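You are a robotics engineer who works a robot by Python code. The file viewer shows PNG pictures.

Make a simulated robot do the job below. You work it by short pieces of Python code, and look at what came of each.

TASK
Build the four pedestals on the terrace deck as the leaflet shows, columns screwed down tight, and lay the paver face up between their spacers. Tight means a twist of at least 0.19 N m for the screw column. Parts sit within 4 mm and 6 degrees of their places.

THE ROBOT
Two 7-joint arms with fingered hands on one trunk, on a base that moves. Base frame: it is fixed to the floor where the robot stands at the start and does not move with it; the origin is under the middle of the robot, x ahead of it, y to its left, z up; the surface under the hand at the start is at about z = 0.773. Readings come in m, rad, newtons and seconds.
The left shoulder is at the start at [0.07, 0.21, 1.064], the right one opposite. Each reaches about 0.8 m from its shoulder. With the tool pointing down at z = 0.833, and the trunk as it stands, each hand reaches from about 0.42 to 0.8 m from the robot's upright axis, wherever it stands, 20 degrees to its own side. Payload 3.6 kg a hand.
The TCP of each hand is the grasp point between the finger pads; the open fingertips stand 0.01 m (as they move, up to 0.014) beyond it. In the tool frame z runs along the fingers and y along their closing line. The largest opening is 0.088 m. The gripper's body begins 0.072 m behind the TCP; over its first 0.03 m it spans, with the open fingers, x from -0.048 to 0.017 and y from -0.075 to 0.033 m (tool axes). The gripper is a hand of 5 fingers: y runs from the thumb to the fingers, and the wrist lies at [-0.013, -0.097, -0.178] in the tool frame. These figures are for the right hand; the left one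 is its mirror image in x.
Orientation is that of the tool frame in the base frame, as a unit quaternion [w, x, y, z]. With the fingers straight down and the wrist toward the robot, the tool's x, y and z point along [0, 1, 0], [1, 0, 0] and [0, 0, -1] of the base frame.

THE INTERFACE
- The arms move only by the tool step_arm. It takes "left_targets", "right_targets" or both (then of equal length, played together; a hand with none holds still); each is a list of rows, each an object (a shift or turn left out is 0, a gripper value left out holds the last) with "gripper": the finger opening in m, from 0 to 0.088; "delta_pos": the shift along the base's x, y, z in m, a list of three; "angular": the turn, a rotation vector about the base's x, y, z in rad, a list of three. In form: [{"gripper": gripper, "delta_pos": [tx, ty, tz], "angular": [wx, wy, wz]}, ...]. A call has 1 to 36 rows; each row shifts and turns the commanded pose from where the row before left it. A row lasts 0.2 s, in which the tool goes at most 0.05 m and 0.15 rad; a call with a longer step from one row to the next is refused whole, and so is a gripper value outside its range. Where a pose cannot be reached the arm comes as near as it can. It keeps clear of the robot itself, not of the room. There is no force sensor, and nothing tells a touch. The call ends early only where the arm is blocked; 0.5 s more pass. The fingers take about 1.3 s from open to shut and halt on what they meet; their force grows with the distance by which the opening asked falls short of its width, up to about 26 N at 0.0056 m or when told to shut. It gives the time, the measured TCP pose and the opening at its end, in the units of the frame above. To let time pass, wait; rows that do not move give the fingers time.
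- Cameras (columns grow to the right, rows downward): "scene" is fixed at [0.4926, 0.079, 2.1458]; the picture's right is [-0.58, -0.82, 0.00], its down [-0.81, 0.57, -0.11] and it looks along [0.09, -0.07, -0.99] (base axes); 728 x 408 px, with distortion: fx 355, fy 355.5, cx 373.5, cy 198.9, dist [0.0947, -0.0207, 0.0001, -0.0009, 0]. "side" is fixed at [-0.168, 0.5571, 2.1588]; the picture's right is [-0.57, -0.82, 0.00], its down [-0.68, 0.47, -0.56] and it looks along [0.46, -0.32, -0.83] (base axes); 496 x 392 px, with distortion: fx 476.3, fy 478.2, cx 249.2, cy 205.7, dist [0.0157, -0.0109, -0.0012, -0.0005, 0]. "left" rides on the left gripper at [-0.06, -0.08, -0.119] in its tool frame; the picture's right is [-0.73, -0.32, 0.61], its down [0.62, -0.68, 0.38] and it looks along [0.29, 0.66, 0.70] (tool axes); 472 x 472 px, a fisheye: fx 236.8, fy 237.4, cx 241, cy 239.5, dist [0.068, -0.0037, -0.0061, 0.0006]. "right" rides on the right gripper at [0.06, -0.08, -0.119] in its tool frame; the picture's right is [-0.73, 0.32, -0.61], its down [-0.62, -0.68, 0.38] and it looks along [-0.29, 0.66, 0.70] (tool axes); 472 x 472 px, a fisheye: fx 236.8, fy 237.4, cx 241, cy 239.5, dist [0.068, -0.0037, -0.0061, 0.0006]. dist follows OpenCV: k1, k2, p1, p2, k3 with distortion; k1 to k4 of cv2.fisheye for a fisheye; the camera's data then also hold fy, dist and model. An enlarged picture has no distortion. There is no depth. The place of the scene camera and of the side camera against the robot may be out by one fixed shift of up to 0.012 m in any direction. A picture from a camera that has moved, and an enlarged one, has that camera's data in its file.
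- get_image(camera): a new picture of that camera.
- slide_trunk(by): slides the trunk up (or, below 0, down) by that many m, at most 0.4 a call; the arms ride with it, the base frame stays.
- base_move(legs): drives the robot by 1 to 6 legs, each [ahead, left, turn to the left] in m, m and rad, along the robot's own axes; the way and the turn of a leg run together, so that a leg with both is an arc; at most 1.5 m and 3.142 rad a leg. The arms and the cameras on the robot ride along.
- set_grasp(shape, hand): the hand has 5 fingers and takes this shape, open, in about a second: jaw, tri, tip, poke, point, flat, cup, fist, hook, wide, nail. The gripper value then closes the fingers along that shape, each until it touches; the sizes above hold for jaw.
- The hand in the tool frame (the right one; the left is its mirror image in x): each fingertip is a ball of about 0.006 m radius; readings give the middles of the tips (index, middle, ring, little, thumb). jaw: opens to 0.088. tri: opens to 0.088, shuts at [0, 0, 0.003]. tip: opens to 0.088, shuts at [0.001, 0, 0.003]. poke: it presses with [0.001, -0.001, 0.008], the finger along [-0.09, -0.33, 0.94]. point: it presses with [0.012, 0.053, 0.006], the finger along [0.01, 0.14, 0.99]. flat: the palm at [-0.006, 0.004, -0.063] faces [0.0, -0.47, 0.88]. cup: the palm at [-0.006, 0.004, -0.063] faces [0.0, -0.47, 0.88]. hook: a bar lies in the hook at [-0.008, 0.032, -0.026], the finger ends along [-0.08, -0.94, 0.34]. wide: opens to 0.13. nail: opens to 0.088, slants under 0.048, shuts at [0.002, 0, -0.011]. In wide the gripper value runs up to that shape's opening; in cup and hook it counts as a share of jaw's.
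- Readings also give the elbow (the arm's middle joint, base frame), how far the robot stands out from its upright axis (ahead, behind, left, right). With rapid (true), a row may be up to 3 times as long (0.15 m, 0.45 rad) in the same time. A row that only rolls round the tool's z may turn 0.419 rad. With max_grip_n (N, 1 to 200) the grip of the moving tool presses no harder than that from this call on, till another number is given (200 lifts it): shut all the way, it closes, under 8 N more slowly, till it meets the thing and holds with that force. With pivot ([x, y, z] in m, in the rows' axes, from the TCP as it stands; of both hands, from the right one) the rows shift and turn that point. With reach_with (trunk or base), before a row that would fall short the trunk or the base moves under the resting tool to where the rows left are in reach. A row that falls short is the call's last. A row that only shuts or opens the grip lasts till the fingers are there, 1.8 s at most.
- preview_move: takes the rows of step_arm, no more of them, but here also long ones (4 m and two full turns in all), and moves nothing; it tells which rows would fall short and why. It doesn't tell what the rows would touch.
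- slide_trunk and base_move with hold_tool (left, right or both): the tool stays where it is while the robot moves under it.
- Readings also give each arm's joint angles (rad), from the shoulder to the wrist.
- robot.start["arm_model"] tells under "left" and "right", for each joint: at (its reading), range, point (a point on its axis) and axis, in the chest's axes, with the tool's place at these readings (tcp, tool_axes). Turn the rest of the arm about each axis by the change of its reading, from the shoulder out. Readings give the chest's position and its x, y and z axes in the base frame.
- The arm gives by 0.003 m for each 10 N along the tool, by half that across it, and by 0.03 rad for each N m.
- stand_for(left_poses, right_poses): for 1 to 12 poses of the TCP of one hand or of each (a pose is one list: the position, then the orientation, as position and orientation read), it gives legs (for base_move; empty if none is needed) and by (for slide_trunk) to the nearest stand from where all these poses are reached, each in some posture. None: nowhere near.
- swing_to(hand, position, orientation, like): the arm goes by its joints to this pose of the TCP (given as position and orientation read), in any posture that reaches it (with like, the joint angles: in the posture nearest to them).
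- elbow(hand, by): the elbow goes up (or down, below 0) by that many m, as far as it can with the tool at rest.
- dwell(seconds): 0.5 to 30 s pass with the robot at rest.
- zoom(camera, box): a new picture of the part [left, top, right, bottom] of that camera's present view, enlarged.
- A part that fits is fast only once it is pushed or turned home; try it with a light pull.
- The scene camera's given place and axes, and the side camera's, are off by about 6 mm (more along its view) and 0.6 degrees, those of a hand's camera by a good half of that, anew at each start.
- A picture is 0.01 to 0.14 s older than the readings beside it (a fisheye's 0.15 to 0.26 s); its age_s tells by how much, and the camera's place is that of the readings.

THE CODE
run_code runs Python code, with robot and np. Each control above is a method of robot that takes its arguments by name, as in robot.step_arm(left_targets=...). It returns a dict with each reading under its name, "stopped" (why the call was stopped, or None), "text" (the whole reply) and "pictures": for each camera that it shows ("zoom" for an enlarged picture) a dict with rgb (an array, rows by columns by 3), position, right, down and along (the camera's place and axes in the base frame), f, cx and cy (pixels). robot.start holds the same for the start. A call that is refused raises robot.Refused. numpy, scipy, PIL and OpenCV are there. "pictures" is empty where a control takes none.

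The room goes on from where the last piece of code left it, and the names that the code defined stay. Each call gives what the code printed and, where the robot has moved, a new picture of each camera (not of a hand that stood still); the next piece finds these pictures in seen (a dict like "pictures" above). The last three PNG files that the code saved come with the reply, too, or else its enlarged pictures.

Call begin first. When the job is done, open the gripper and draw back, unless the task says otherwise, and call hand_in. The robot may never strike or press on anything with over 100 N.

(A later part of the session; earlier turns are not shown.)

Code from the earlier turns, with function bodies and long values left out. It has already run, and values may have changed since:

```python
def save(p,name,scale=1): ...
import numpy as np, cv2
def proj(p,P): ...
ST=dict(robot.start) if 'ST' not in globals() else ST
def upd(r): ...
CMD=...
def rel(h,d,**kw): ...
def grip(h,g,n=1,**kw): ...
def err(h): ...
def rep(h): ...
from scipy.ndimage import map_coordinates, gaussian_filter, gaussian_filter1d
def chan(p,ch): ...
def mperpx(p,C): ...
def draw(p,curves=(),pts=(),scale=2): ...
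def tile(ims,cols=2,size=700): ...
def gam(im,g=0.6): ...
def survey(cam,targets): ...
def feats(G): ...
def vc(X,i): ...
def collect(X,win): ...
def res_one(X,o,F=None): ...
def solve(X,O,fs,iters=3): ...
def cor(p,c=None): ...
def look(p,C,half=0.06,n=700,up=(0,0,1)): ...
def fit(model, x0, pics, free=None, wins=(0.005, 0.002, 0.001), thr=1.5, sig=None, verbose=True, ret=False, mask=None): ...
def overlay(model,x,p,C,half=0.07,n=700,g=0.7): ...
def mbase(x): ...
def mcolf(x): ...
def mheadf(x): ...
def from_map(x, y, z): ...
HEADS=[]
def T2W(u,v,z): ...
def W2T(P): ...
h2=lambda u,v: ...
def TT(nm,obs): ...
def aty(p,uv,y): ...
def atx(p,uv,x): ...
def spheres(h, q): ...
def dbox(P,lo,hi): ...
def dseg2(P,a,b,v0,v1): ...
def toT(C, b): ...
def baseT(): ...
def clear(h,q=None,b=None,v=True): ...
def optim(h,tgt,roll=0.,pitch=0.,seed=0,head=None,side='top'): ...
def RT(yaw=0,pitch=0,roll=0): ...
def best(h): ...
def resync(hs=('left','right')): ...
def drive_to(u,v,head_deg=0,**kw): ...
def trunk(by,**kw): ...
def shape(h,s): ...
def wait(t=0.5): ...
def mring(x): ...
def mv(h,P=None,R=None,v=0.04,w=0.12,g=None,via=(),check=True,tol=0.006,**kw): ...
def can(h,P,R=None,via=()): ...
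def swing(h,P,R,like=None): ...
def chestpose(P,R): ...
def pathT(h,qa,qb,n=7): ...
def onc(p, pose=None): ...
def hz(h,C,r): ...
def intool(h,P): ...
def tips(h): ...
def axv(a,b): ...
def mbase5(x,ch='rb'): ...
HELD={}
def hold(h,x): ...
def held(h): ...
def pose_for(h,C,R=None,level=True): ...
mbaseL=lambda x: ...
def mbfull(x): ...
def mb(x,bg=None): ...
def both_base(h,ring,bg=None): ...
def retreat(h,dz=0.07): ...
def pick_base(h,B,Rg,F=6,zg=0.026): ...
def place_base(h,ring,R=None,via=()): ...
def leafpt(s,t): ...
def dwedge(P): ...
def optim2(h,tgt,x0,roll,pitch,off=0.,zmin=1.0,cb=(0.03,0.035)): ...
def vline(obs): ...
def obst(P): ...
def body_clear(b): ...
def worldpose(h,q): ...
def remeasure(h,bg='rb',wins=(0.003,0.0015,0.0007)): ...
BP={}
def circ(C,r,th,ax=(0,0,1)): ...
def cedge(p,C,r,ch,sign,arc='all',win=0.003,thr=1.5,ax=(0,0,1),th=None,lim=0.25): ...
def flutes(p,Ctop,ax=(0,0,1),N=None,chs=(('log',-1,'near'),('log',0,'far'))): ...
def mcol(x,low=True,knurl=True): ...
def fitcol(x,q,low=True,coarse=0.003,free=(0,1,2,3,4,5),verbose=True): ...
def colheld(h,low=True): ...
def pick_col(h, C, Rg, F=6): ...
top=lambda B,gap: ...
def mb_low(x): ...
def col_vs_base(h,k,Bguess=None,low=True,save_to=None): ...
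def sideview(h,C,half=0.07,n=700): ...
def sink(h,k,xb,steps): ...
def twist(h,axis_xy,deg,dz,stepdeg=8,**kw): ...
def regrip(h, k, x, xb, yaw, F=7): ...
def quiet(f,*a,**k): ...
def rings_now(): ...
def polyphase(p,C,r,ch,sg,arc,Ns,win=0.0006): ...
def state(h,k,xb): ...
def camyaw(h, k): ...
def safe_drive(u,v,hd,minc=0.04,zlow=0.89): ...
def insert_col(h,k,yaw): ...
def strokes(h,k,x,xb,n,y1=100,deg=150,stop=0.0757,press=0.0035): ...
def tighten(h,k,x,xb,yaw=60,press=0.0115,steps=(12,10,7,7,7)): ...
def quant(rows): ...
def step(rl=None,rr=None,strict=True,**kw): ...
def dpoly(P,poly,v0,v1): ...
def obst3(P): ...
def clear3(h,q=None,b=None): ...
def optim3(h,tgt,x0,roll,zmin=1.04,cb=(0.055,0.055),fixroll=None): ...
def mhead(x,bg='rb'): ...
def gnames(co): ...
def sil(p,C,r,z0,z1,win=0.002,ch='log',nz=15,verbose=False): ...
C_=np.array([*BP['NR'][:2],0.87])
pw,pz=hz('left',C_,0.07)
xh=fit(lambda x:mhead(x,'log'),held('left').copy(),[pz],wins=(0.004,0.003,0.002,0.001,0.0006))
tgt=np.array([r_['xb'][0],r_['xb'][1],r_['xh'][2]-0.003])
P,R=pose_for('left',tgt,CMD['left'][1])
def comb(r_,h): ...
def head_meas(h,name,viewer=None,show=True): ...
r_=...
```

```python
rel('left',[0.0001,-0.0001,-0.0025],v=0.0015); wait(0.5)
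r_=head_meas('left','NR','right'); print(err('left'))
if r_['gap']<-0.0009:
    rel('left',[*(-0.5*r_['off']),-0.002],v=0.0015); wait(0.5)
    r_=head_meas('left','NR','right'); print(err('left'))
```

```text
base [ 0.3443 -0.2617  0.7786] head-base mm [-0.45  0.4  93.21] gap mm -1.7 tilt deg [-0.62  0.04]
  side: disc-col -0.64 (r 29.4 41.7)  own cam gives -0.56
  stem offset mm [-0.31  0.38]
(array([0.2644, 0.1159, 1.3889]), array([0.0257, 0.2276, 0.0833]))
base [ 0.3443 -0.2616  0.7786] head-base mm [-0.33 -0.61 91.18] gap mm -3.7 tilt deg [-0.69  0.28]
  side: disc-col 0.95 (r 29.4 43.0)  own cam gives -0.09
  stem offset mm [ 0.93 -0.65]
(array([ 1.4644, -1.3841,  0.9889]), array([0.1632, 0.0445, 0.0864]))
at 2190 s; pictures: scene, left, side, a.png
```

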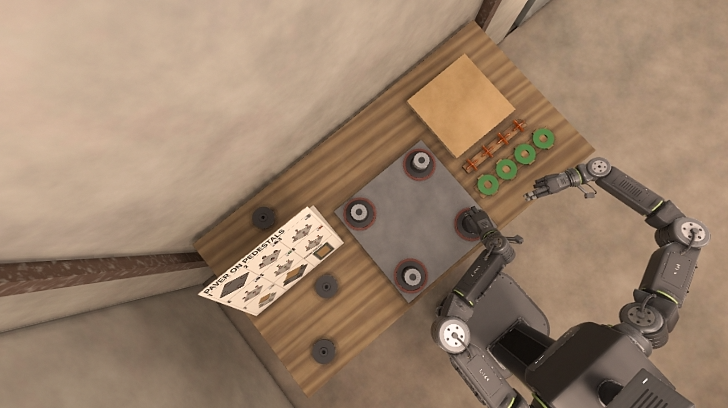

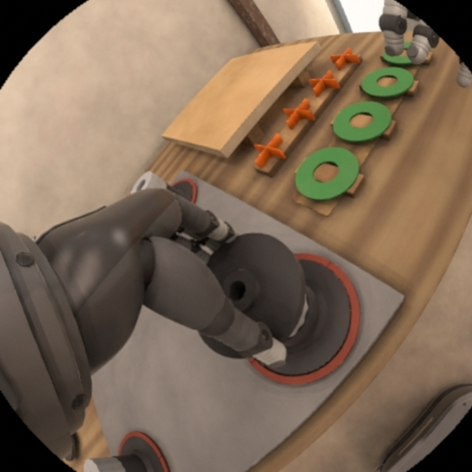

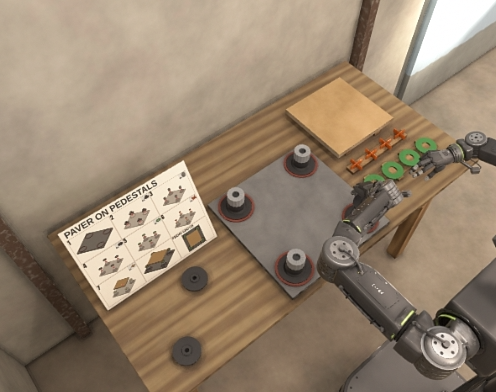

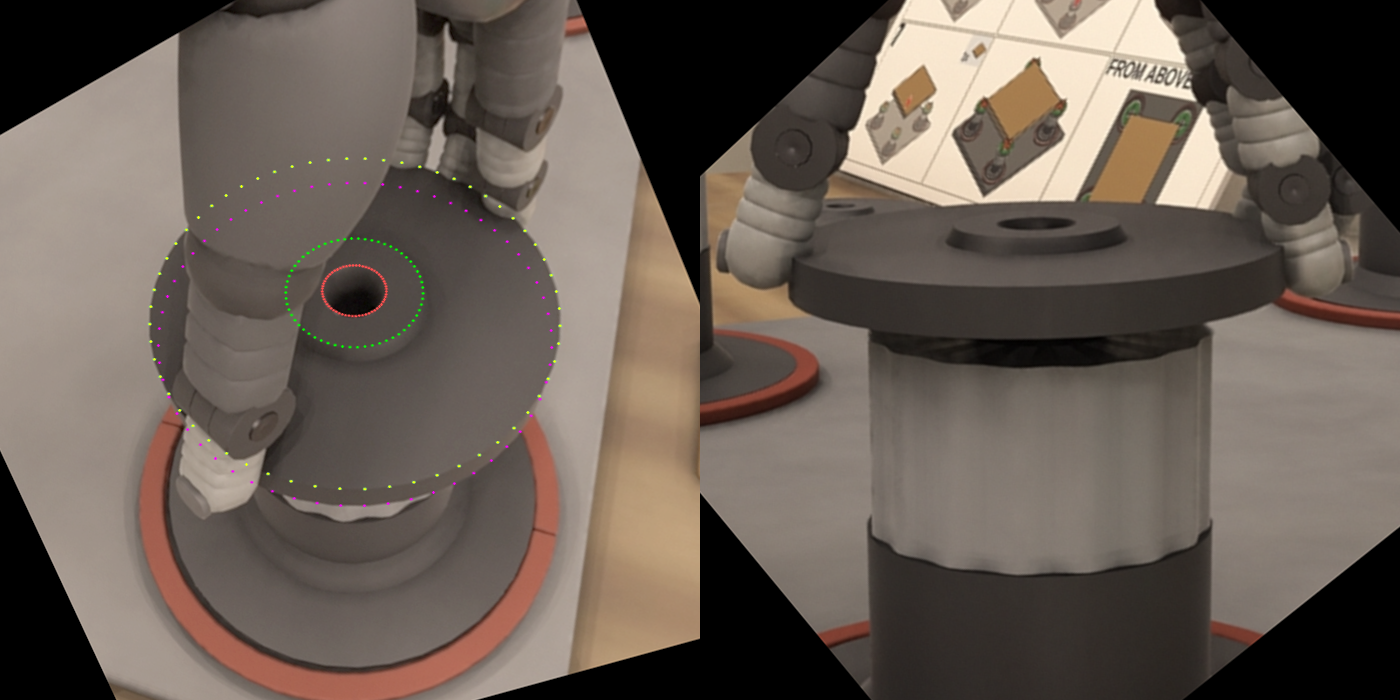

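```python
for dz in (-0.004,-0.004,-0.002):
    rel('left',[0.0001,0.0001,dz],v=0.002); wait(0.5)
    r_=head_meas('left','NR'); print(err('left')[0])
pw2,pz2=hz('right',np.array([*BP['NR'][:2],0.85]),0.06)
save(look(pz2,np.array([*BP['NR'][:2],0.85]),0.06),'b.png')
```

```text
base [ 0.3447 -0.2617  0.7785] head-base mm [-0.6  -0.36 87.37] gap mm -7.5 tilt deg [-0.67  0.22]
  stem offset mm [-0.36 -0.43]
[-1.0356 -0.6841  0.8889]
base [ 0.3438 -0.2619  0.7781] head-base mm [ 0.41  0.06 83.78] gap mm -11.1 tilt deg [-0.69  0.29]
  stem offset mm [ 0.65 -0.04]
[-0.0356 -0.7841  1.3889]
base [ 0.3444 -0.2617  0.777 ] head-base mm [-0.05 -0.01 83.58] gap mm -11.3 tilt deg [-0.14  0.32]
  stem offset mm [-0.01 -0.12]
[ 0.3644 -1.0841  2.6889]
at 2194 s; pictures: scene, left, side, a.png, b.png
```

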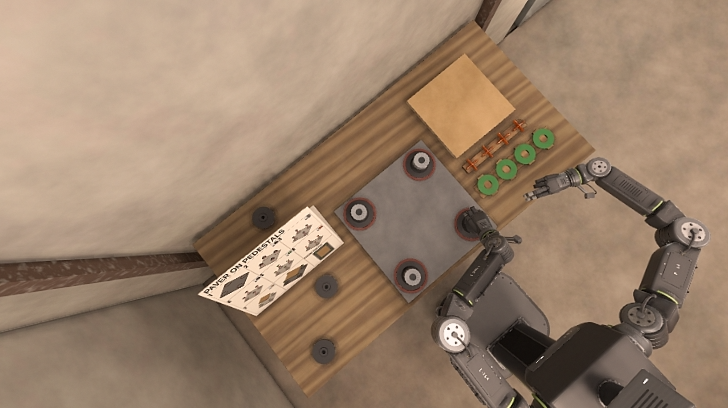

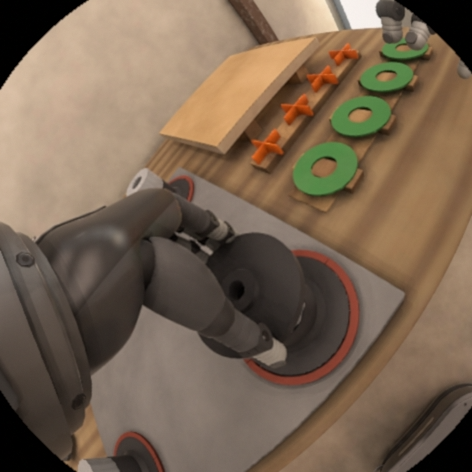

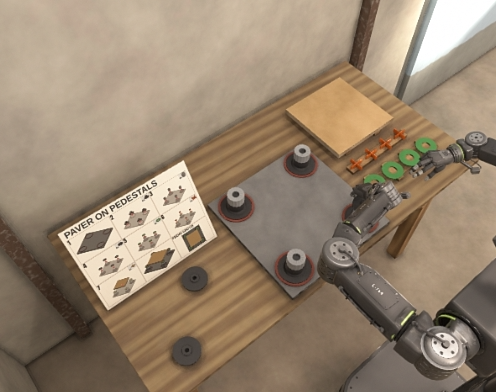

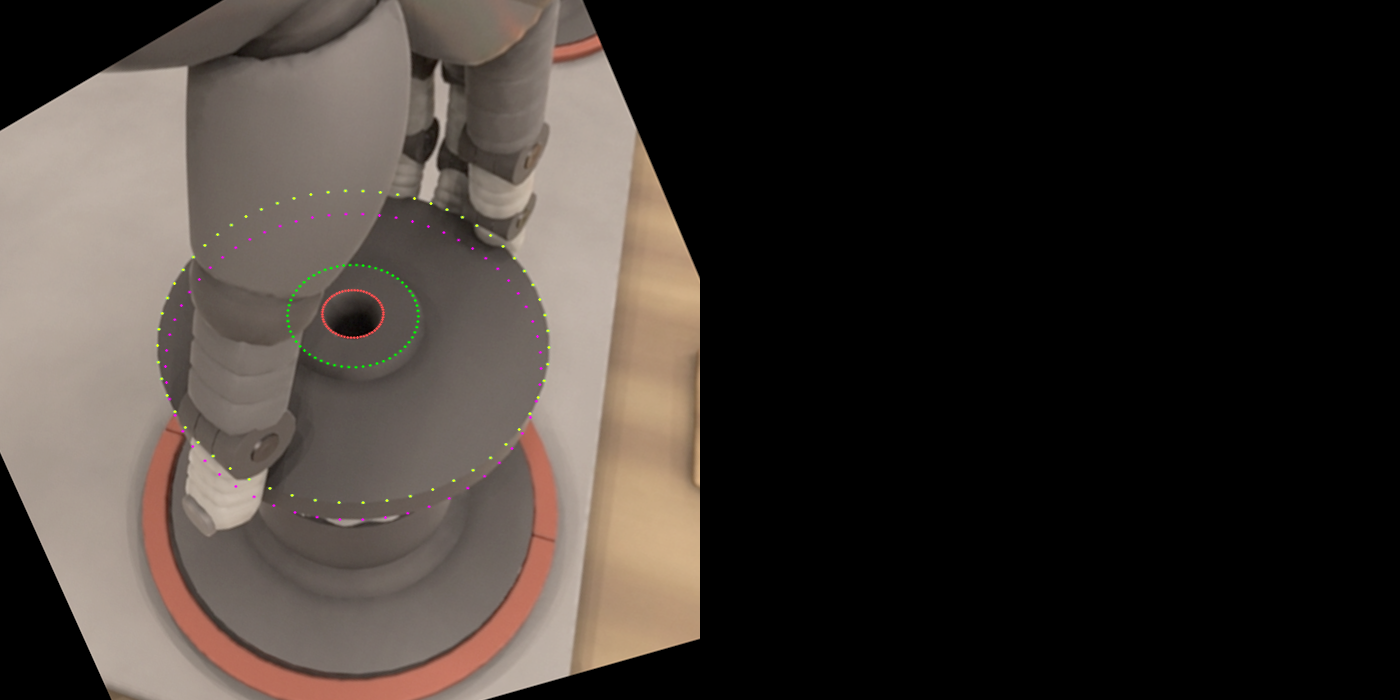

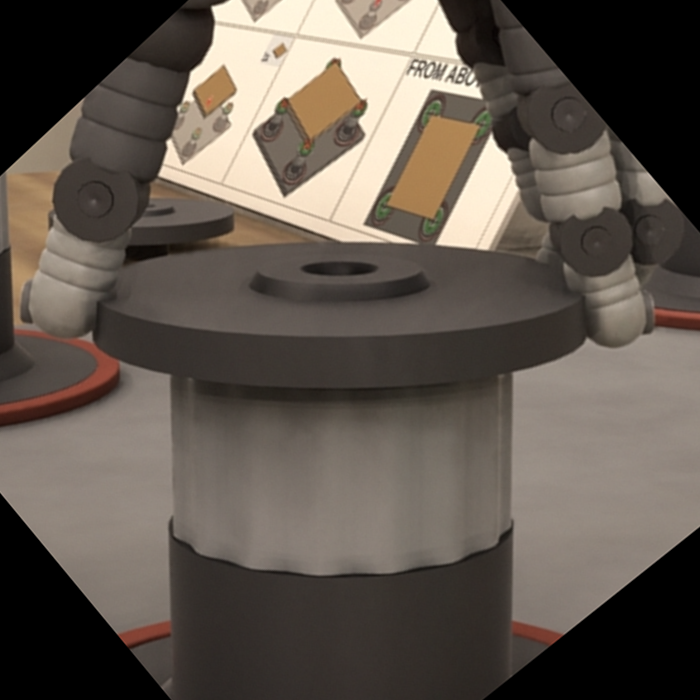

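```python
def side_head(p,name,z=0.863):
    def m_(x):
        a=axv(x[3],x[4]) if False else np.array([0,0,1.])
        c=np.array(x[:3])
        return [(c,0.0418,'log',0,'near',a),(c-0.008*a,0.0418,'log',0,'near',a),(c+0.003*a,0.0139,'log',0,'near',a),(c+0.003*a,0.0065,'log',1,'all',a)]
    return m_
C_=np.array([*BP['NR'][:2],0.85])
def vprof(p,C_,r,z0,z1):
    cam=np.array(p['position']); d=np.array(C_[:2])-cam[:2]; d/=np.linalg.norm(d)
    zs=np.arange(z0,z1,0.00005)
    im=chan(p,'log'); pr=0
    for a in np.linspace(-0.2,0.2,9):
        dd=np.array([d[0]*np.cos(a)-d[1]*np.sin(a),d[0]*np.sin(a)+d[1]*np.cos(a)])
        Pp=np.c_[np.full_like(zs,C_[0]-dd[0]*r),np.full_like(zs,C_[1]-dd[1]*r),zs]
        uv=proj(p,Pp); pr=pr+map_coordinates(im,[uv[:,1],uv[:,0]],order=1)/9
    g=gaussian_filter1d(pr,4,order=1)
    pk=[(round(zs[i]*1e3,2),round(g[i]*1e3,1)) for i in range(1,len(g)-1) if abs(g[i])>abs(g[i-1]) and abs(g[i])>=abs(g[i+1]) and abs(g[i])>0.002]
    return pk
Cs=C_+np.array([0.93,-0.36,0])*-0.0016
print('col (earlier pic)',vprof(r_old['pz2'],Cs,0.0285,0.81,0.86) if 'r_old' in globals() else '')
print('disc',vprof(pz2,Cs,0.0418,0.845,0.87)); print('col',vprof(pz2,Cs,0.0285,0.81,0.84))
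grip('left',0.07,n=2,max_grip_n=22)
rel('left',[0,0,-0.004],v=0.002); wait(0.7); print(err('left')[0], ST['left_fingertips'])
pw2,pz3=hz('right',C_,0.06)
print('disc',vprof(pz3,Cs,0.0418,0.845,0.87)); print('col',vprof(pz3,Cs,0.0285,0.81,0.84))
r_=head_meas('left','NR',show=False)
save(tile([look(pz2,C_,0.06),look(pz3,C_,0.06)]),'b.png')
```

```text
col (earlier pic) 
disc [(np.float64(848.35), np.float32(-303.3)), (np.float64(851.3), np.float32(-1077.6)), (np.float64(852.75), np.float32(-331.5)), (np.float64(853.55), np.float32(1809.8)), (np.float64(854.7), np.float32(10.9)), (np.float64(855.85), np.float32(38.5)), (np.float64(856.6), np.float32(-4.5)), (np.float64(857.35), np.float32(17.4)), (np.float64(858.8), np.float32(24.5)), (np.float64(860.05), np.float32(10.2)), (np.float64(861.5), np.float32(1608.8)), (np.float64(866.85), np.float32(-868.0)), (np.float64(869.65), np.float32(871.3))]
col [(np.float64(810.5), np.float32(27.6)), (np.float64(811.25), np.float32(-9.6)), (np.float64(812.3), np.float32(7.9)), (np.float64(812.8), np.float32(-6.0)), (np.float64(813.45), np.float32(25.5)), (np.float64(814.25), np.float32(-9.5)), (np.float64(814.8), np.float32(6.5)), (np.float64(816.45), np.float32(20.4)), (np.float64(817.65), np.float32(15.1)), (np.float64(818.5), np.float32(-743.2)), (np.float64(819.25), np.float32(3263.3)), (np.float64(821.15), np.float32(130.2)), (np.float64(822.2), np.float32(111.6)), (np.float64(823.45), np.float32(-2.8)), (np.float64(824.05), np.float32(7.7)), (np.float64(825.15), np.float32(7.6)), (np.float64(826.1), np.float32(-20.1)), (np.float64(827.8), np.float32(-30.3)), (np.float64(829.9), np.float32(-28.9)), (np.float64(831.15), np.float32(-31.1)), (np.float64(832.6), np.float32(-30.8)), (np.float64(834.2), np.float32(-37.3)), (np.float64(835.45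), np.float32(-45.1)), (np.float64(836.9), np.float32(-47.3)), (np.float64(838.3), np.float32(-60.9)), (np.float64(839.45), np.float32(-72.6))]
[ 1.2644 -0.8841  5.2889] [[-0.0047, 0.0422, 0.0043], [0.0092, 0.0424, 0.0037], [0.0234, 0.0405, 0.0007], [0.0359, 0.0397, -0.0112], [0.0001, -0.0467, 0.002]]
disc [(np.float64(848.4), np.float32(-284.0)), (np.float64(851.1), np.float32(-1047.9)), (np.float64(852.6), np.float32(-335.8)), (np.float64(853.35), np.float32(1532.5)), (np.float64(854.55), np.float32(-11.3)), (np.float64(855.1), np.float32(21.5)), (np.float64(855.85), np.float32(-6.2)), (np.float64(857.1), np.float32(11.6)), (np.float64(857.55), np.float32(13.4)), (np.float64(859.25), np.float32(22.4)), (np.float64(859.95), np.float32(-16.2)), (np.float64(861.3), np.float32(1656.0)), (np.float64(863.45), np.float32(-59.6)), (np.float64(866.65), np.float32(-870.8)), (np.float64(869.5), np.float32(924.2))]
col [(np.float64(810.2), np.float32(-6.4)), (np.float64(810.85), np.float32(17.4)), (np.float64(812.05), np.float32(14.8)), (np.float64(812.85), np.float32(7.2)), (np.float64(813.35), np.float32(-2.7)), (np.float64(813.95), np.float32(27.4)), (np.float64(815.45), np.float32(5.5)), (np.float64(816.3), np.float32(13.7)), (np.float64(817.4), np.float32(20.1)), (np.float64(818.3), np.float32(-673.5)), (np.float64(819.05), np.float32(3167.1)), (np.float64(821.2), np.float32(136.5)), (np.float64(825.0), np.float32(-11.5)), (np.float64(825.65), np.float32(5.0)), (np.float64(826.55), np.float32(4.6)), (np.float64(827.95), np.float32(-15.1)), (np.float64(829.75), np.float32(-19.9)), (np.float64(831.05), np.float32(-23.2)), (np.float64(832.35), np.float32(-24.8)), (np.float64(835.5), np.float32(-48.7)), (np.float64(837.0), np.float32(-39.4)), (np.float64(838.25), np.float32(-49.8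)), (np.float64(839.4), np.float32(-60.7))]
base [ 0.3442 -0.2615  0.7738] head-base mm [ 0.19  0.03 83.18] gap mm -11.7 tilt deg [-0.07  0.37]
  stem offset mm [ 0.21 -0.1 ]
at 2197 s; pictures: scene, side, b.png
```

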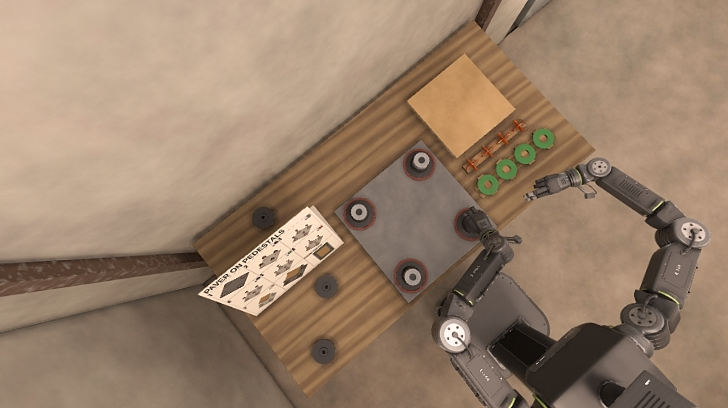

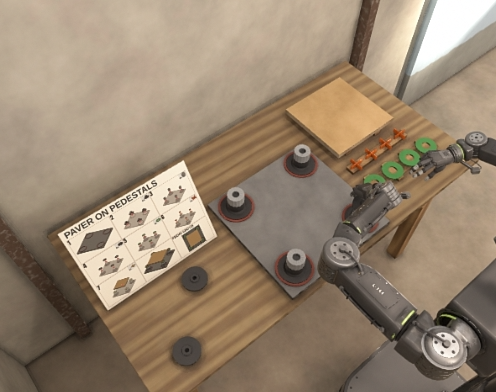

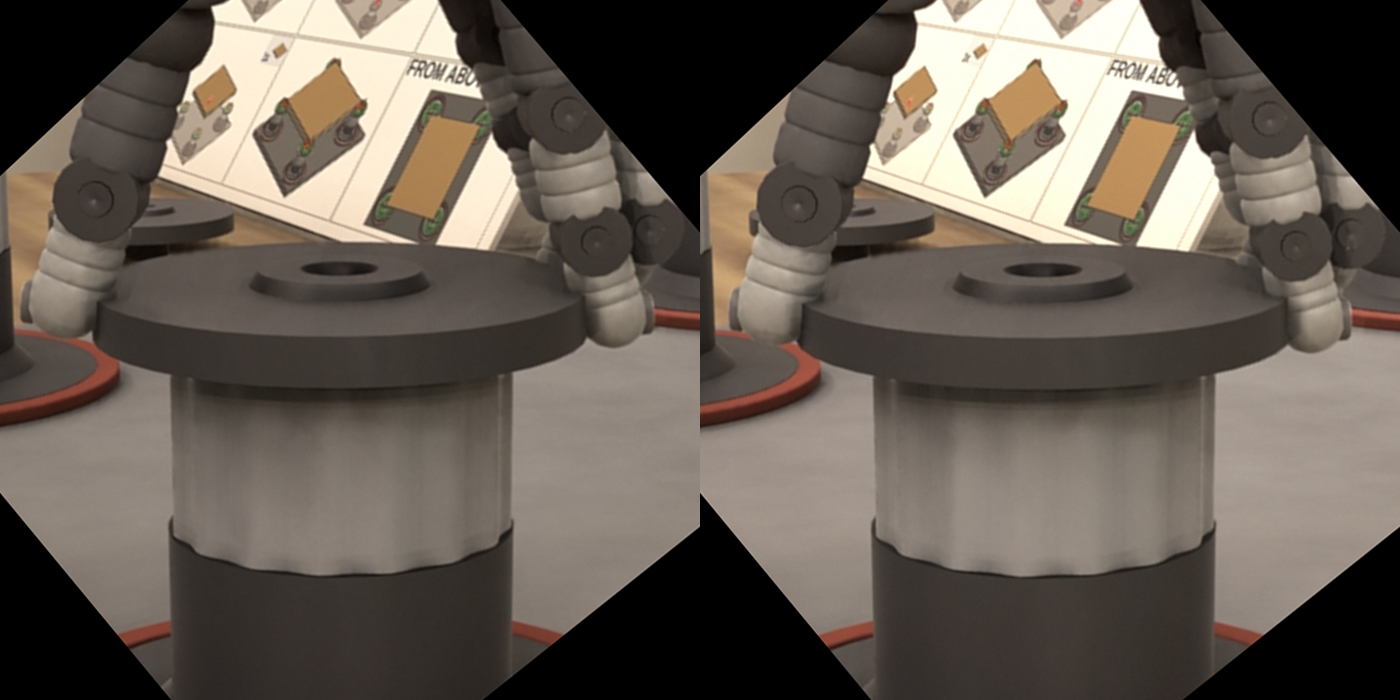

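```python
grip('left',0.07,n=1,max_grip_n=12)
rel('left',[0,0,0.0085],v=0.002); wait(0.7); print(err('left')[0])
pw2,pz4=hz('right',C_,0.06)
def pk(l,thr=500): return [(float(a),round(float(b))) for a,b in l if abs(b)>thr]
print('disc',pk(vprof(pz4,Cs,0.0418,0.845,0.87))); print('col',pk(vprof(pz4,Cs,0.0285,0.81,0.84)))
r_=head_meas('left','NR',show=False)
save(tile([look(pz3,C_,0.06),look(pz4,C_,0.06)]),'b.png')
```

```text
[-0.1356 -1.1841 -1.4111]
disc [(852.2, -987), (854.5, 1438), (862.35, 1823), (868.3, -809)]
col [(818.55, -778), (819.35, 3283)]
base [ 0.344  -0.261   0.7791] head-base mm [-0.   -0.09 85.37] gap mm -9.5 tilt deg [-0.72 -1.25]
  stem offset mm [0.25 0.35]
at 2200 s; pictures: scene, left, side, b.png
```

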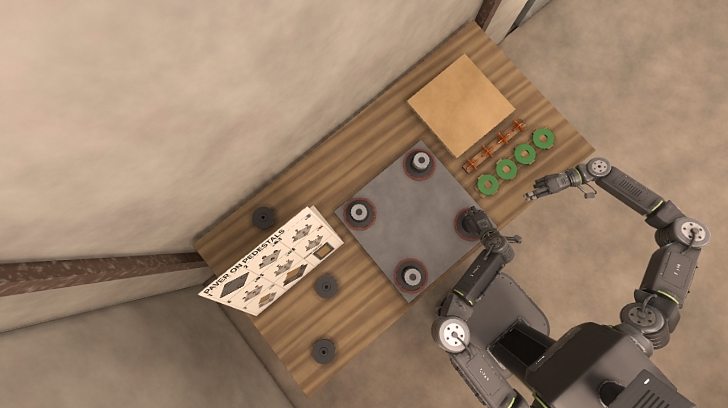

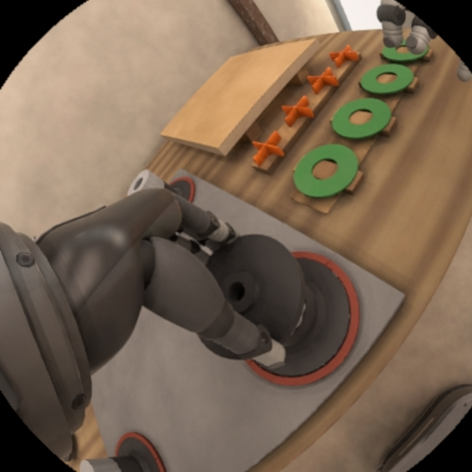

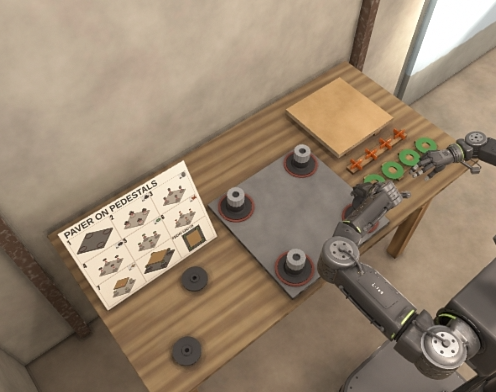

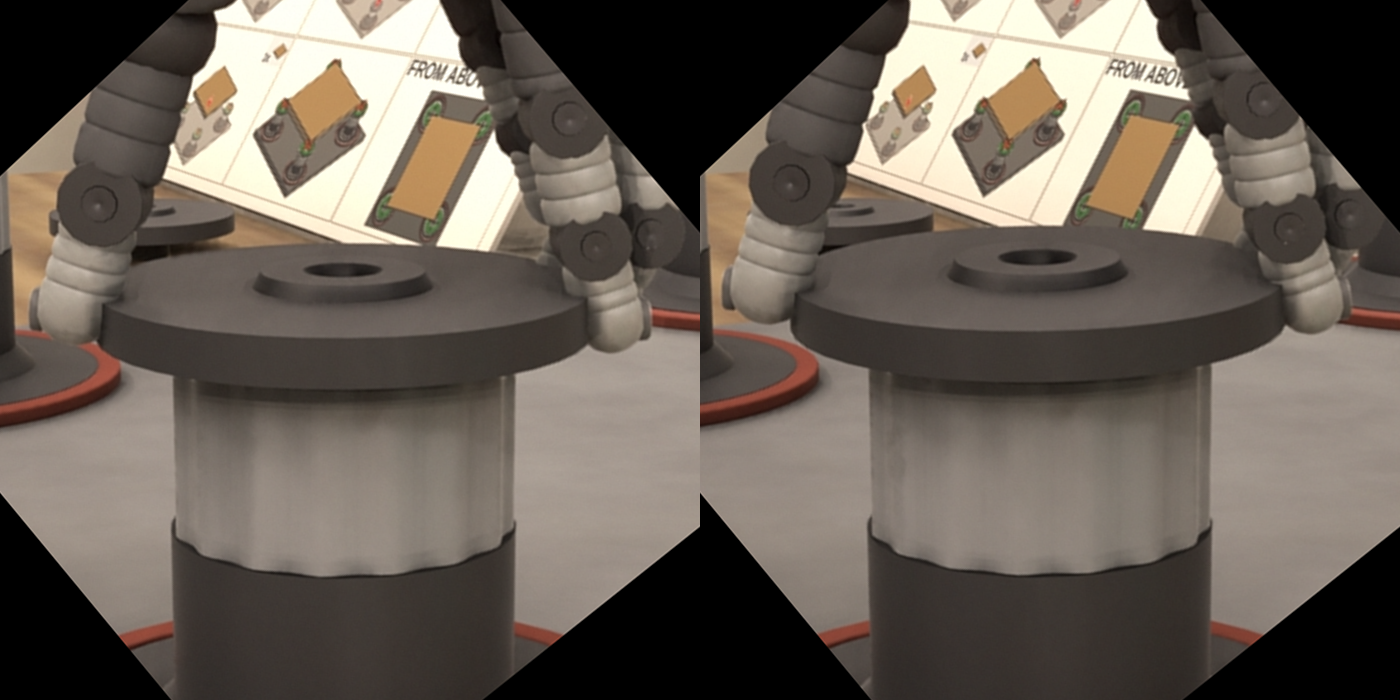

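```python
rel('left',[0,0,-0.004],v=0.002); wait(0.5)
r_=head_meas('left','NR',show=False)
grip('left',0.104,n=3); wait(0.3)
cam=np.array(pz4['position']); fw=C_-cam; D=np.linalg.norm(fw); fw/=D
rt=np.cross(fw,[0,0,1]); rt/=np.linalg.norm(rt); dn=np.cross(fw,rt)
for row,r in [(366,0.0285),(574,0.0285),(388,0.0418)]:
    d=fw+(row-350)/350*0.06/D*dn
    t=(np.linalg.norm((C_-cam)[:2])-r)/np.linalg.norm(d[:2]); print(row,(cam+t*d)[2]*1e3)
print(cam,D)
rel('left',[0,0,0.03],v=0.01); wait(0.5)
pw2,pz4=hz('right',C_,0.06)
print('disc',pk(vprof(pz4,Cs,0.0418,0.845,0.87))); print('col',pk(vprof(pz4,Cs,0.0285,0.81,0.84)))
hold('left',r_['xh']+np.array([0,0,0.0,0,0]))
r_=head_meas('left','NR',show=False)
save(tile([look(r_['pz'],C_,0.08),look(pz4,C_,0.06)]),'b.png')
```

```text
base [ 0.3443 -0.2611  0.7775] head-base mm [-0.42 -0.44 83.58] gap mm -11.3 tilt deg [0.04 0.31]
  stem offset mm [-0.43 -0.54]
Traceback (most recent call last):
  File "code120", line 4, in <module>
    grip('left',0.104,n=3); wait(0.3)
                            ~~~~^^^^^
Refused: 0.3 is not a number from 0.5 to 30
at 2203 s; pictures: scene, left, side, 2338_zoom.png
```

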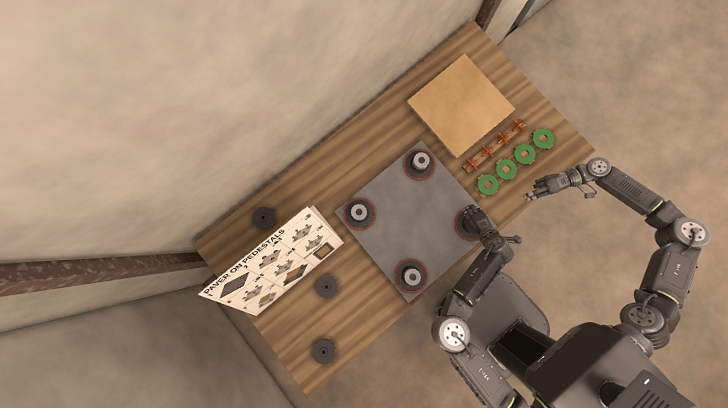

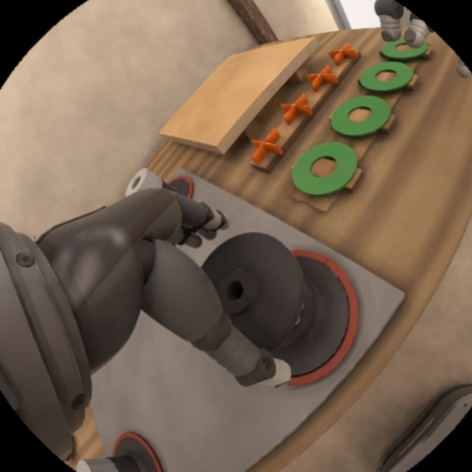

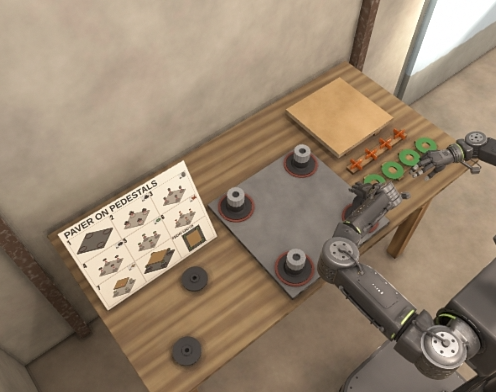

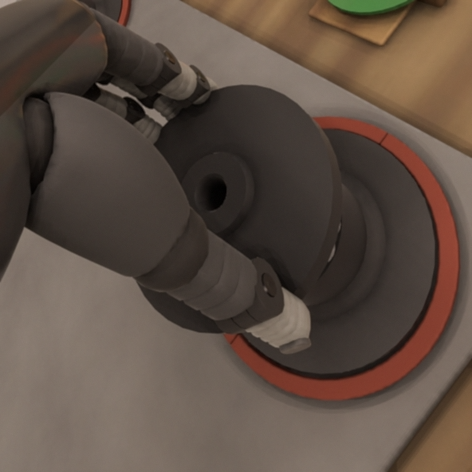

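```python
cam=np.array(pz4['position']); fw=C_-cam; D=np.linalg.norm(fw); fw/=D
rt=np.cross(fw,[0,0,1]); rt/=np.linalg.norm(rt); dn=np.cross(fw,rt)
for row,r in [(366,0.0285),(574,0.0285),(388,0.0418)]:
    d=fw+(row-350)/350*0.06/D*dn
    t=(np.linalg.norm((C_-cam)[:2])-r)/np.linalg.norm(d[:2]); print(row,(cam+t*d)[2]*1e3)
print(cam,D)
rel('left',[0,0,0.03],v=0.01); wait(0.5)
pw2,pz4=hz('right',C_,0.06)
print('disc',pk(vprof(pz4,Cs,0.0418,0.845,0.87))); print('col',pk(vprof(pz4,Cs,0.0285,0.81,0.84)))
hold('left',r_['xh']+np.array([0,0,0.001,0,0]))
r_=head_meas('left','NR',show=False)
save(tile([look(r_['pz'],C_,0.08),look(pz4,C_,0.06)]),'b.png')
```

```text
366 853.855490505068
574 819.3621067765491
388 853.5402636377993
[ 0.2187 -0.5913  0.9299] 0.3622595903220066
disc [(851.35, -1022), (853.6, 1635), (861.55, 1747), (866.95, -899), (869.65, 907)]
col [(818.6, -724), (819.4, 3204)]
base [ 0.3445 -0.262   0.7795] head-base mm [-0.58 -0.24 84.36] gap mm -10.5 tilt deg [-0.    0.49]
  stem offset mm [-0.58 -0.41]
at 2204 s; pictures: scene, left, side, b.png
```

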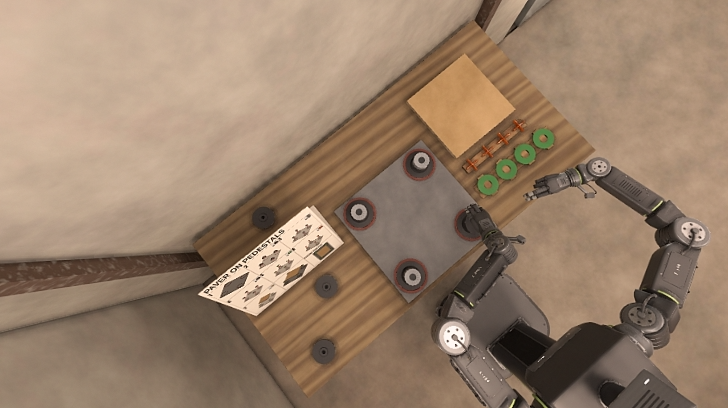

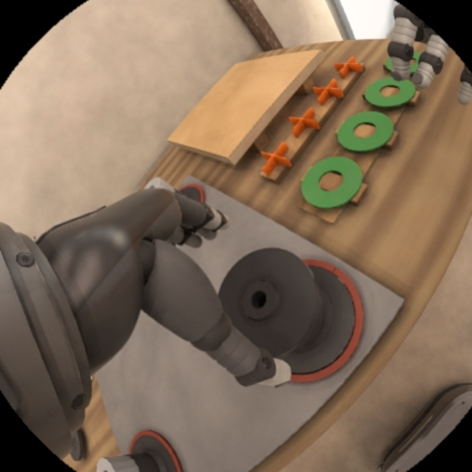

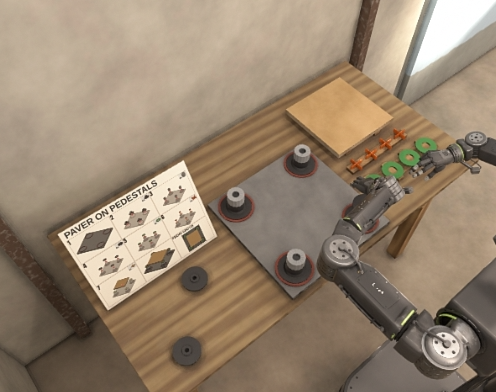

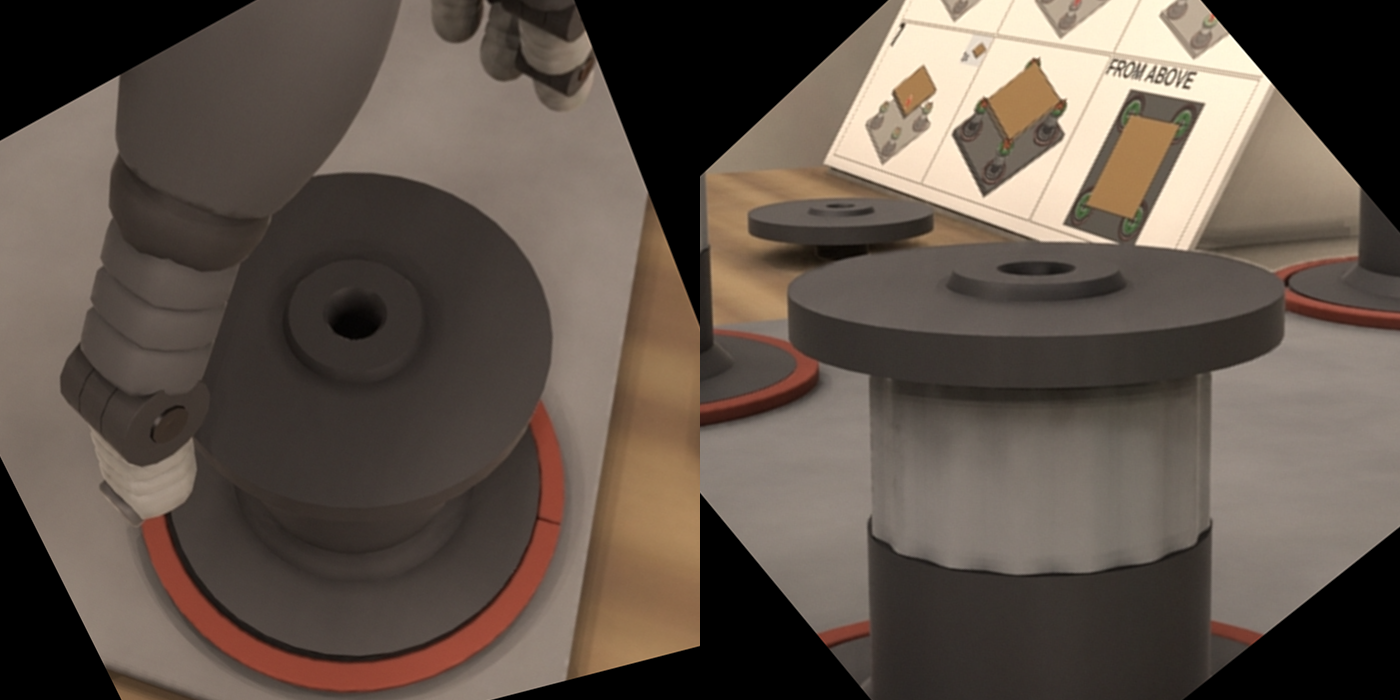

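```python
rel('left',[0,0,0.07],v=0.03)
print(baseT())
print(can('right',T2W(-0.22,-0.33,0.99),RT(30),via=[(T2W(-0.20,-0.36,0.97),RT(60,30))]))
mv('right',T2W(-0.22,-0.33,0.99),RT(30),via=[(T2W(-0.20,-0.36,0.97),RT(60,30))])
mv('left',T2W(-0.20,0.20,0.97),RT(0))
rep('left');rep('right')
print(safe_drive(-0.52,0.15,0))
rep('left');rep('right'); print(baseT())
```

```text
[-0.6799 -0.0376  0.0031  1.096 ]
True
left cmd [0.2695 0.0859 0.97  ] yaw 4.4 err mm [ 1.2 -0.8  1.3] deg [ 0.16 -0.13  0.01] fk-cmd [-0.3 -0.1  2. ] grip 0.1012 q [ 1.93  1.17 -1.8   2.21  1.16 -1.25  1.12] chestz 1.1006
right cmd [ 0.2904 -0.444   0.99  ] yaw 34.4 err mm [ 2.5 -1.   1.2] deg [ 0.08 -0.18  0.03] fk-cmd [ 0.5 -0.6  1.5] grip 0.0797 q [ 1.12  1.39 -0.84  2.09  1.54 -1.22  0.16] chestz 1.1006
base now [-0.5194  0.1499] head 0.10 z 1.1008
{'stopped': None, 'text': 'clock: 2213.1\nleft_position: [0.4162, 0.2823, 0.9705]\nleft_orientation: [0.0, 0.679, 0.734, 0.001]\nleft_grip_width: 0.1012\nleft_shape: wide\nleft_fingertips: [[-0.0052, 0.0569, -0.0014], [0.01, 0.058, -0.0005], [0.0224, 0.0592, -0.005], [0.0358, 0.0564, -0.0217], [0.0009, -0.0587, -0.0032]]\nleft_joint angles: [1.929, 1.168, -1.803, 2.211, 1.164, -1.25, 1.121]\nleft_elbow: [0.1238, 0.5063, 1.1464]\nright_position: [0.4373, -0.2477, 0.9924]\nright_orientation: [0.0, 0.467, 0.884, 0.001]\nright_grip_width: 0.0797\nright_shape: tri\nright_fingertips: [[0.0063, 0.0428, 0.004], [-0.0072, 0.0459, 0.0039], [-0.0205, -0.0056, -0.0467], [-0.0311, -0.0068, -0.0518], [-0.0014, -0.0472, 0.002]]\nright_joint angles: [1.115, 1.388, -0.836, 2.087, 1.539, -1.218, 0.162]\nright_elbow: [0.1404, -0.4824, 1.0829]\ntrunk travel left (down, up): [-0.636, 0.304]\nrobot x, y, heading: [-0.0454, 0.0117, 0.079]\nstands out: [0.554, 0.267, 0.549, 0.578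]\nchest position: [-0.0451, 0.0114, 1.1008]\nchest axes: [[0.9969, 0.0787, -0.0015], [-0.0787, 0.9969, -0.0003], [0.0014, 0.0004, 1.0]]', 'clock': 2213.1, 'left_position': [0.4162, 0.2823, 0.9705], 'left_orientation': [0.0, 0.679, 0.734, 0.001], 'left_grip_width': 0.1012, 'left_shape': 'wide', 'left_fingertips': [[-0.0052, 0.0569, -0.0014], [0.01, 0.058, -0.0005], [0.0224, 0.0592, -0.005], [0.0358, 0.0564, -0.0217], [0.0009, -0.0587, -0.0032]], 'left_joint angles': [1.929, 1.168, -1.803, 2.211, 1.164, -1.25, 1.121], 'left_elbow': [0.1238, 0.5063, 1.1464], 'right_position': [0.4373, -0.2477, 0.9924], 'right_orientation': [0.0, 0.467, 0.884, 0.001], 'right_grip_width': 0.0797, 'right_shape': 'tri', 'right_fingertips': [[0.0063, 0.0428, 0.004], [-0.0072, 0.0459, 0.0039], [-0.0205, -0.0056, -0.0467], [-0.0311, -0.0068, -0.0518], [-0.0014, -0.0472, 0.002]], 'right_joint angles': [1.115, 1.388, -0.836, 2.087, 1.539, -1.218, 0.162], 'right_elbow': [0.1404, -0.4824, 1.0829], 'trunk travel left (down, up)': [-0.636, 0.304], 'robot x, y, heading': [-0.0454, 0.0117, 0.079], 'stands out': [0.554, 0.267, 0.549, 0.578], 'chest position': [-0.0451, 0.0114, 1.1008], 'chest axes': [[0.9969, 0.0787, -0.0015], [-0.0787, 0.9969, -0.0003], [0.0014, 0.0004, 1.0]], 'pictures': {}}
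left cmd [0.416  0.283  0.9712] yaw 4.4 err mm [ 0.2 -0.7 -0.7] deg [0.02 0.05 0.02] fk-cmd [-0.2  0.7  0.7] grip 0.1012 q [ 1.93  1.17 -1.8   2.21  1.16 -1.25  1.12] chestz 1.1008
right cmd [ 0.437  -0.2475  0.9919] yaw 34.3 err mm [ 0.3 -0.2  0.5] deg [ 0.09  0.06 -0.01] fk-cmd [-0.3  0.2 -0.5] grip 0.0797 q [ 1.12  1.39 -0.84  2.09  1.54 -1.22  0.16] chestz 1.1008
[-0.5194  0.1499  0.0017  1.1008]
at 2213 s; pictures: scene, right, left, side
```

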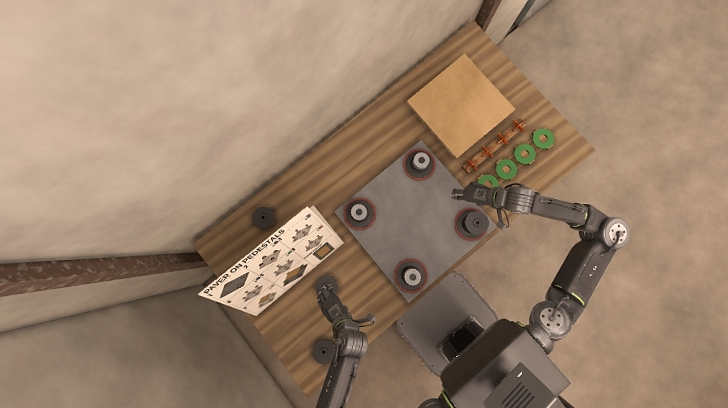

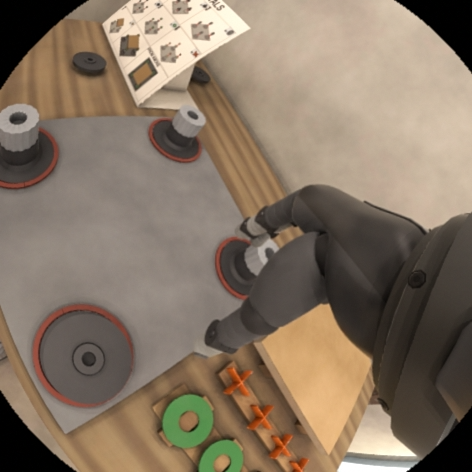

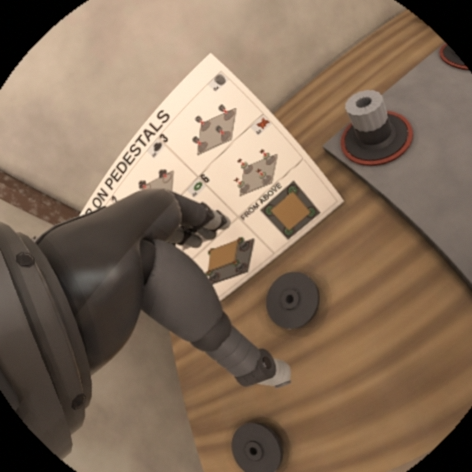

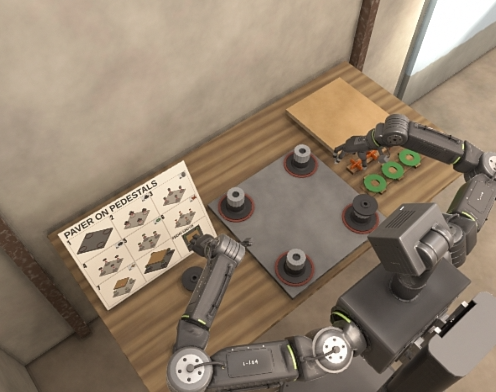

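```python
def fit_head(h,x0,bg='rb',wins=(0.006,0.004,0.002,0.001),show=None):
    C_=np.array(x0[:3])
    pw,pz=hz(h,C_,0.062)
    x_=fit(lambda x:mhead(x,bg),np.array(x0,float).copy(),[pz],wins=wins)
    if show is not None: show.append(overlay(lambda x:mhead(x,bg),x_,pz,C_,0.07))
    return x_
def pick_head(h,xy,R_,off=0.0045):
    sg=1 if h=='left' else -1
    ims=[]
    x_=np.array([xy[0],xy[1],0.7818,0,0])
    def tp(x_): return np.array([x_[0],x_[1],x_[2]-0.004])-R_@np.array([sg*off,0,0.003])+[0,0,-0.001]
    mv(h,tp(x_)+[0,0,0.05],R_,v=0.03,g=0.106); wait(0.5)
    x_=fit_head(h,x_,show=ims)
    mv(h,tp(x_)+[0,0,0.018],R_,v=0.015); wait(0.5)
    x_=fit_head(h,x_,wins=(0.004,0.002,0.001),show=ims)
    assert abs(x_[2]-0.7818)<0.003 and np.abs(x_[3:5]).max()<0.005
    mv(h,tp(x_),R_,v=0.01)
    grip(h,0.095,n=2)
    grip(h,0.07,n=3,max_grip_n=5); wait(0.7); print(ST[h+'_grip_width'],ST[h+'_fingertips'])
    grip(h,0.07,n=2,max_grip_n=10)
    x_=fit_head(h,x_,wins=(0.004,0.002,0.001),show=ims)
    hold(h,x_)
    rel(h,[0,0,0.012],v=0.006); wait(0.5)
    x_=fit_head(h,held(h),wins=(0.004,0.002,0.001),show=ims)
    hold(h,x_); print(HELD[h],ST[h+'_grip_width'],ST[h+'_fingertips'])
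    save(tile(ims),'a.png')
    return x_
Pq=np.array([HEADS[0][0],HEADS[0][1],0.781])
print(W2T(Pq), can('left',Pq,RT(10),via=[(Pq+[0,0,0.06],RT(10))]))
xq=pick_head('left',HEADS[0],RT(10))
```

```text
[0.02   0.4234 0.781 ] True
fit [ 0.4717  0.3248  0.7832 -0.      0.0002] n 298 inl 297 med mm 0.07
fit [0.4717 0.3252 0.7814 0.0002 0.0004] n 259 inl 259 med mm 0.07
0.0752 [[-0.0048, 0.0448, 0.0039], [0.0106, 0.0452, 0.0033], [0.0229, 0.0424, -0.0002], [0.0357, 0.0391, -0.0118], [-0.0003, -0.0444, 0.0017]]
fit [0.4718 0.3265 0.7812 0.0001 0.0002] n 176 inl 170 med mm 0.09
fit [ 0.4719  0.3267  0.7933  0.0007 -0.0009] n 164 inl 152 med mm 0.09
(array([ 0.0059,  0.0006, -0.0019]), array([-0.0098,  0.0046, -0.9999])) 0.0766 [[-0.0048, 0.0448, 0.0039], [0.0098, 0.0442, 0.0034], [0.0229, 0.0424, -0.0002], [0.0357, 0.0391, -0.0118], [-0.0003, -0.0444, 0.0017]]
at 2223 s; pictures: scene, left, side, a.png
```

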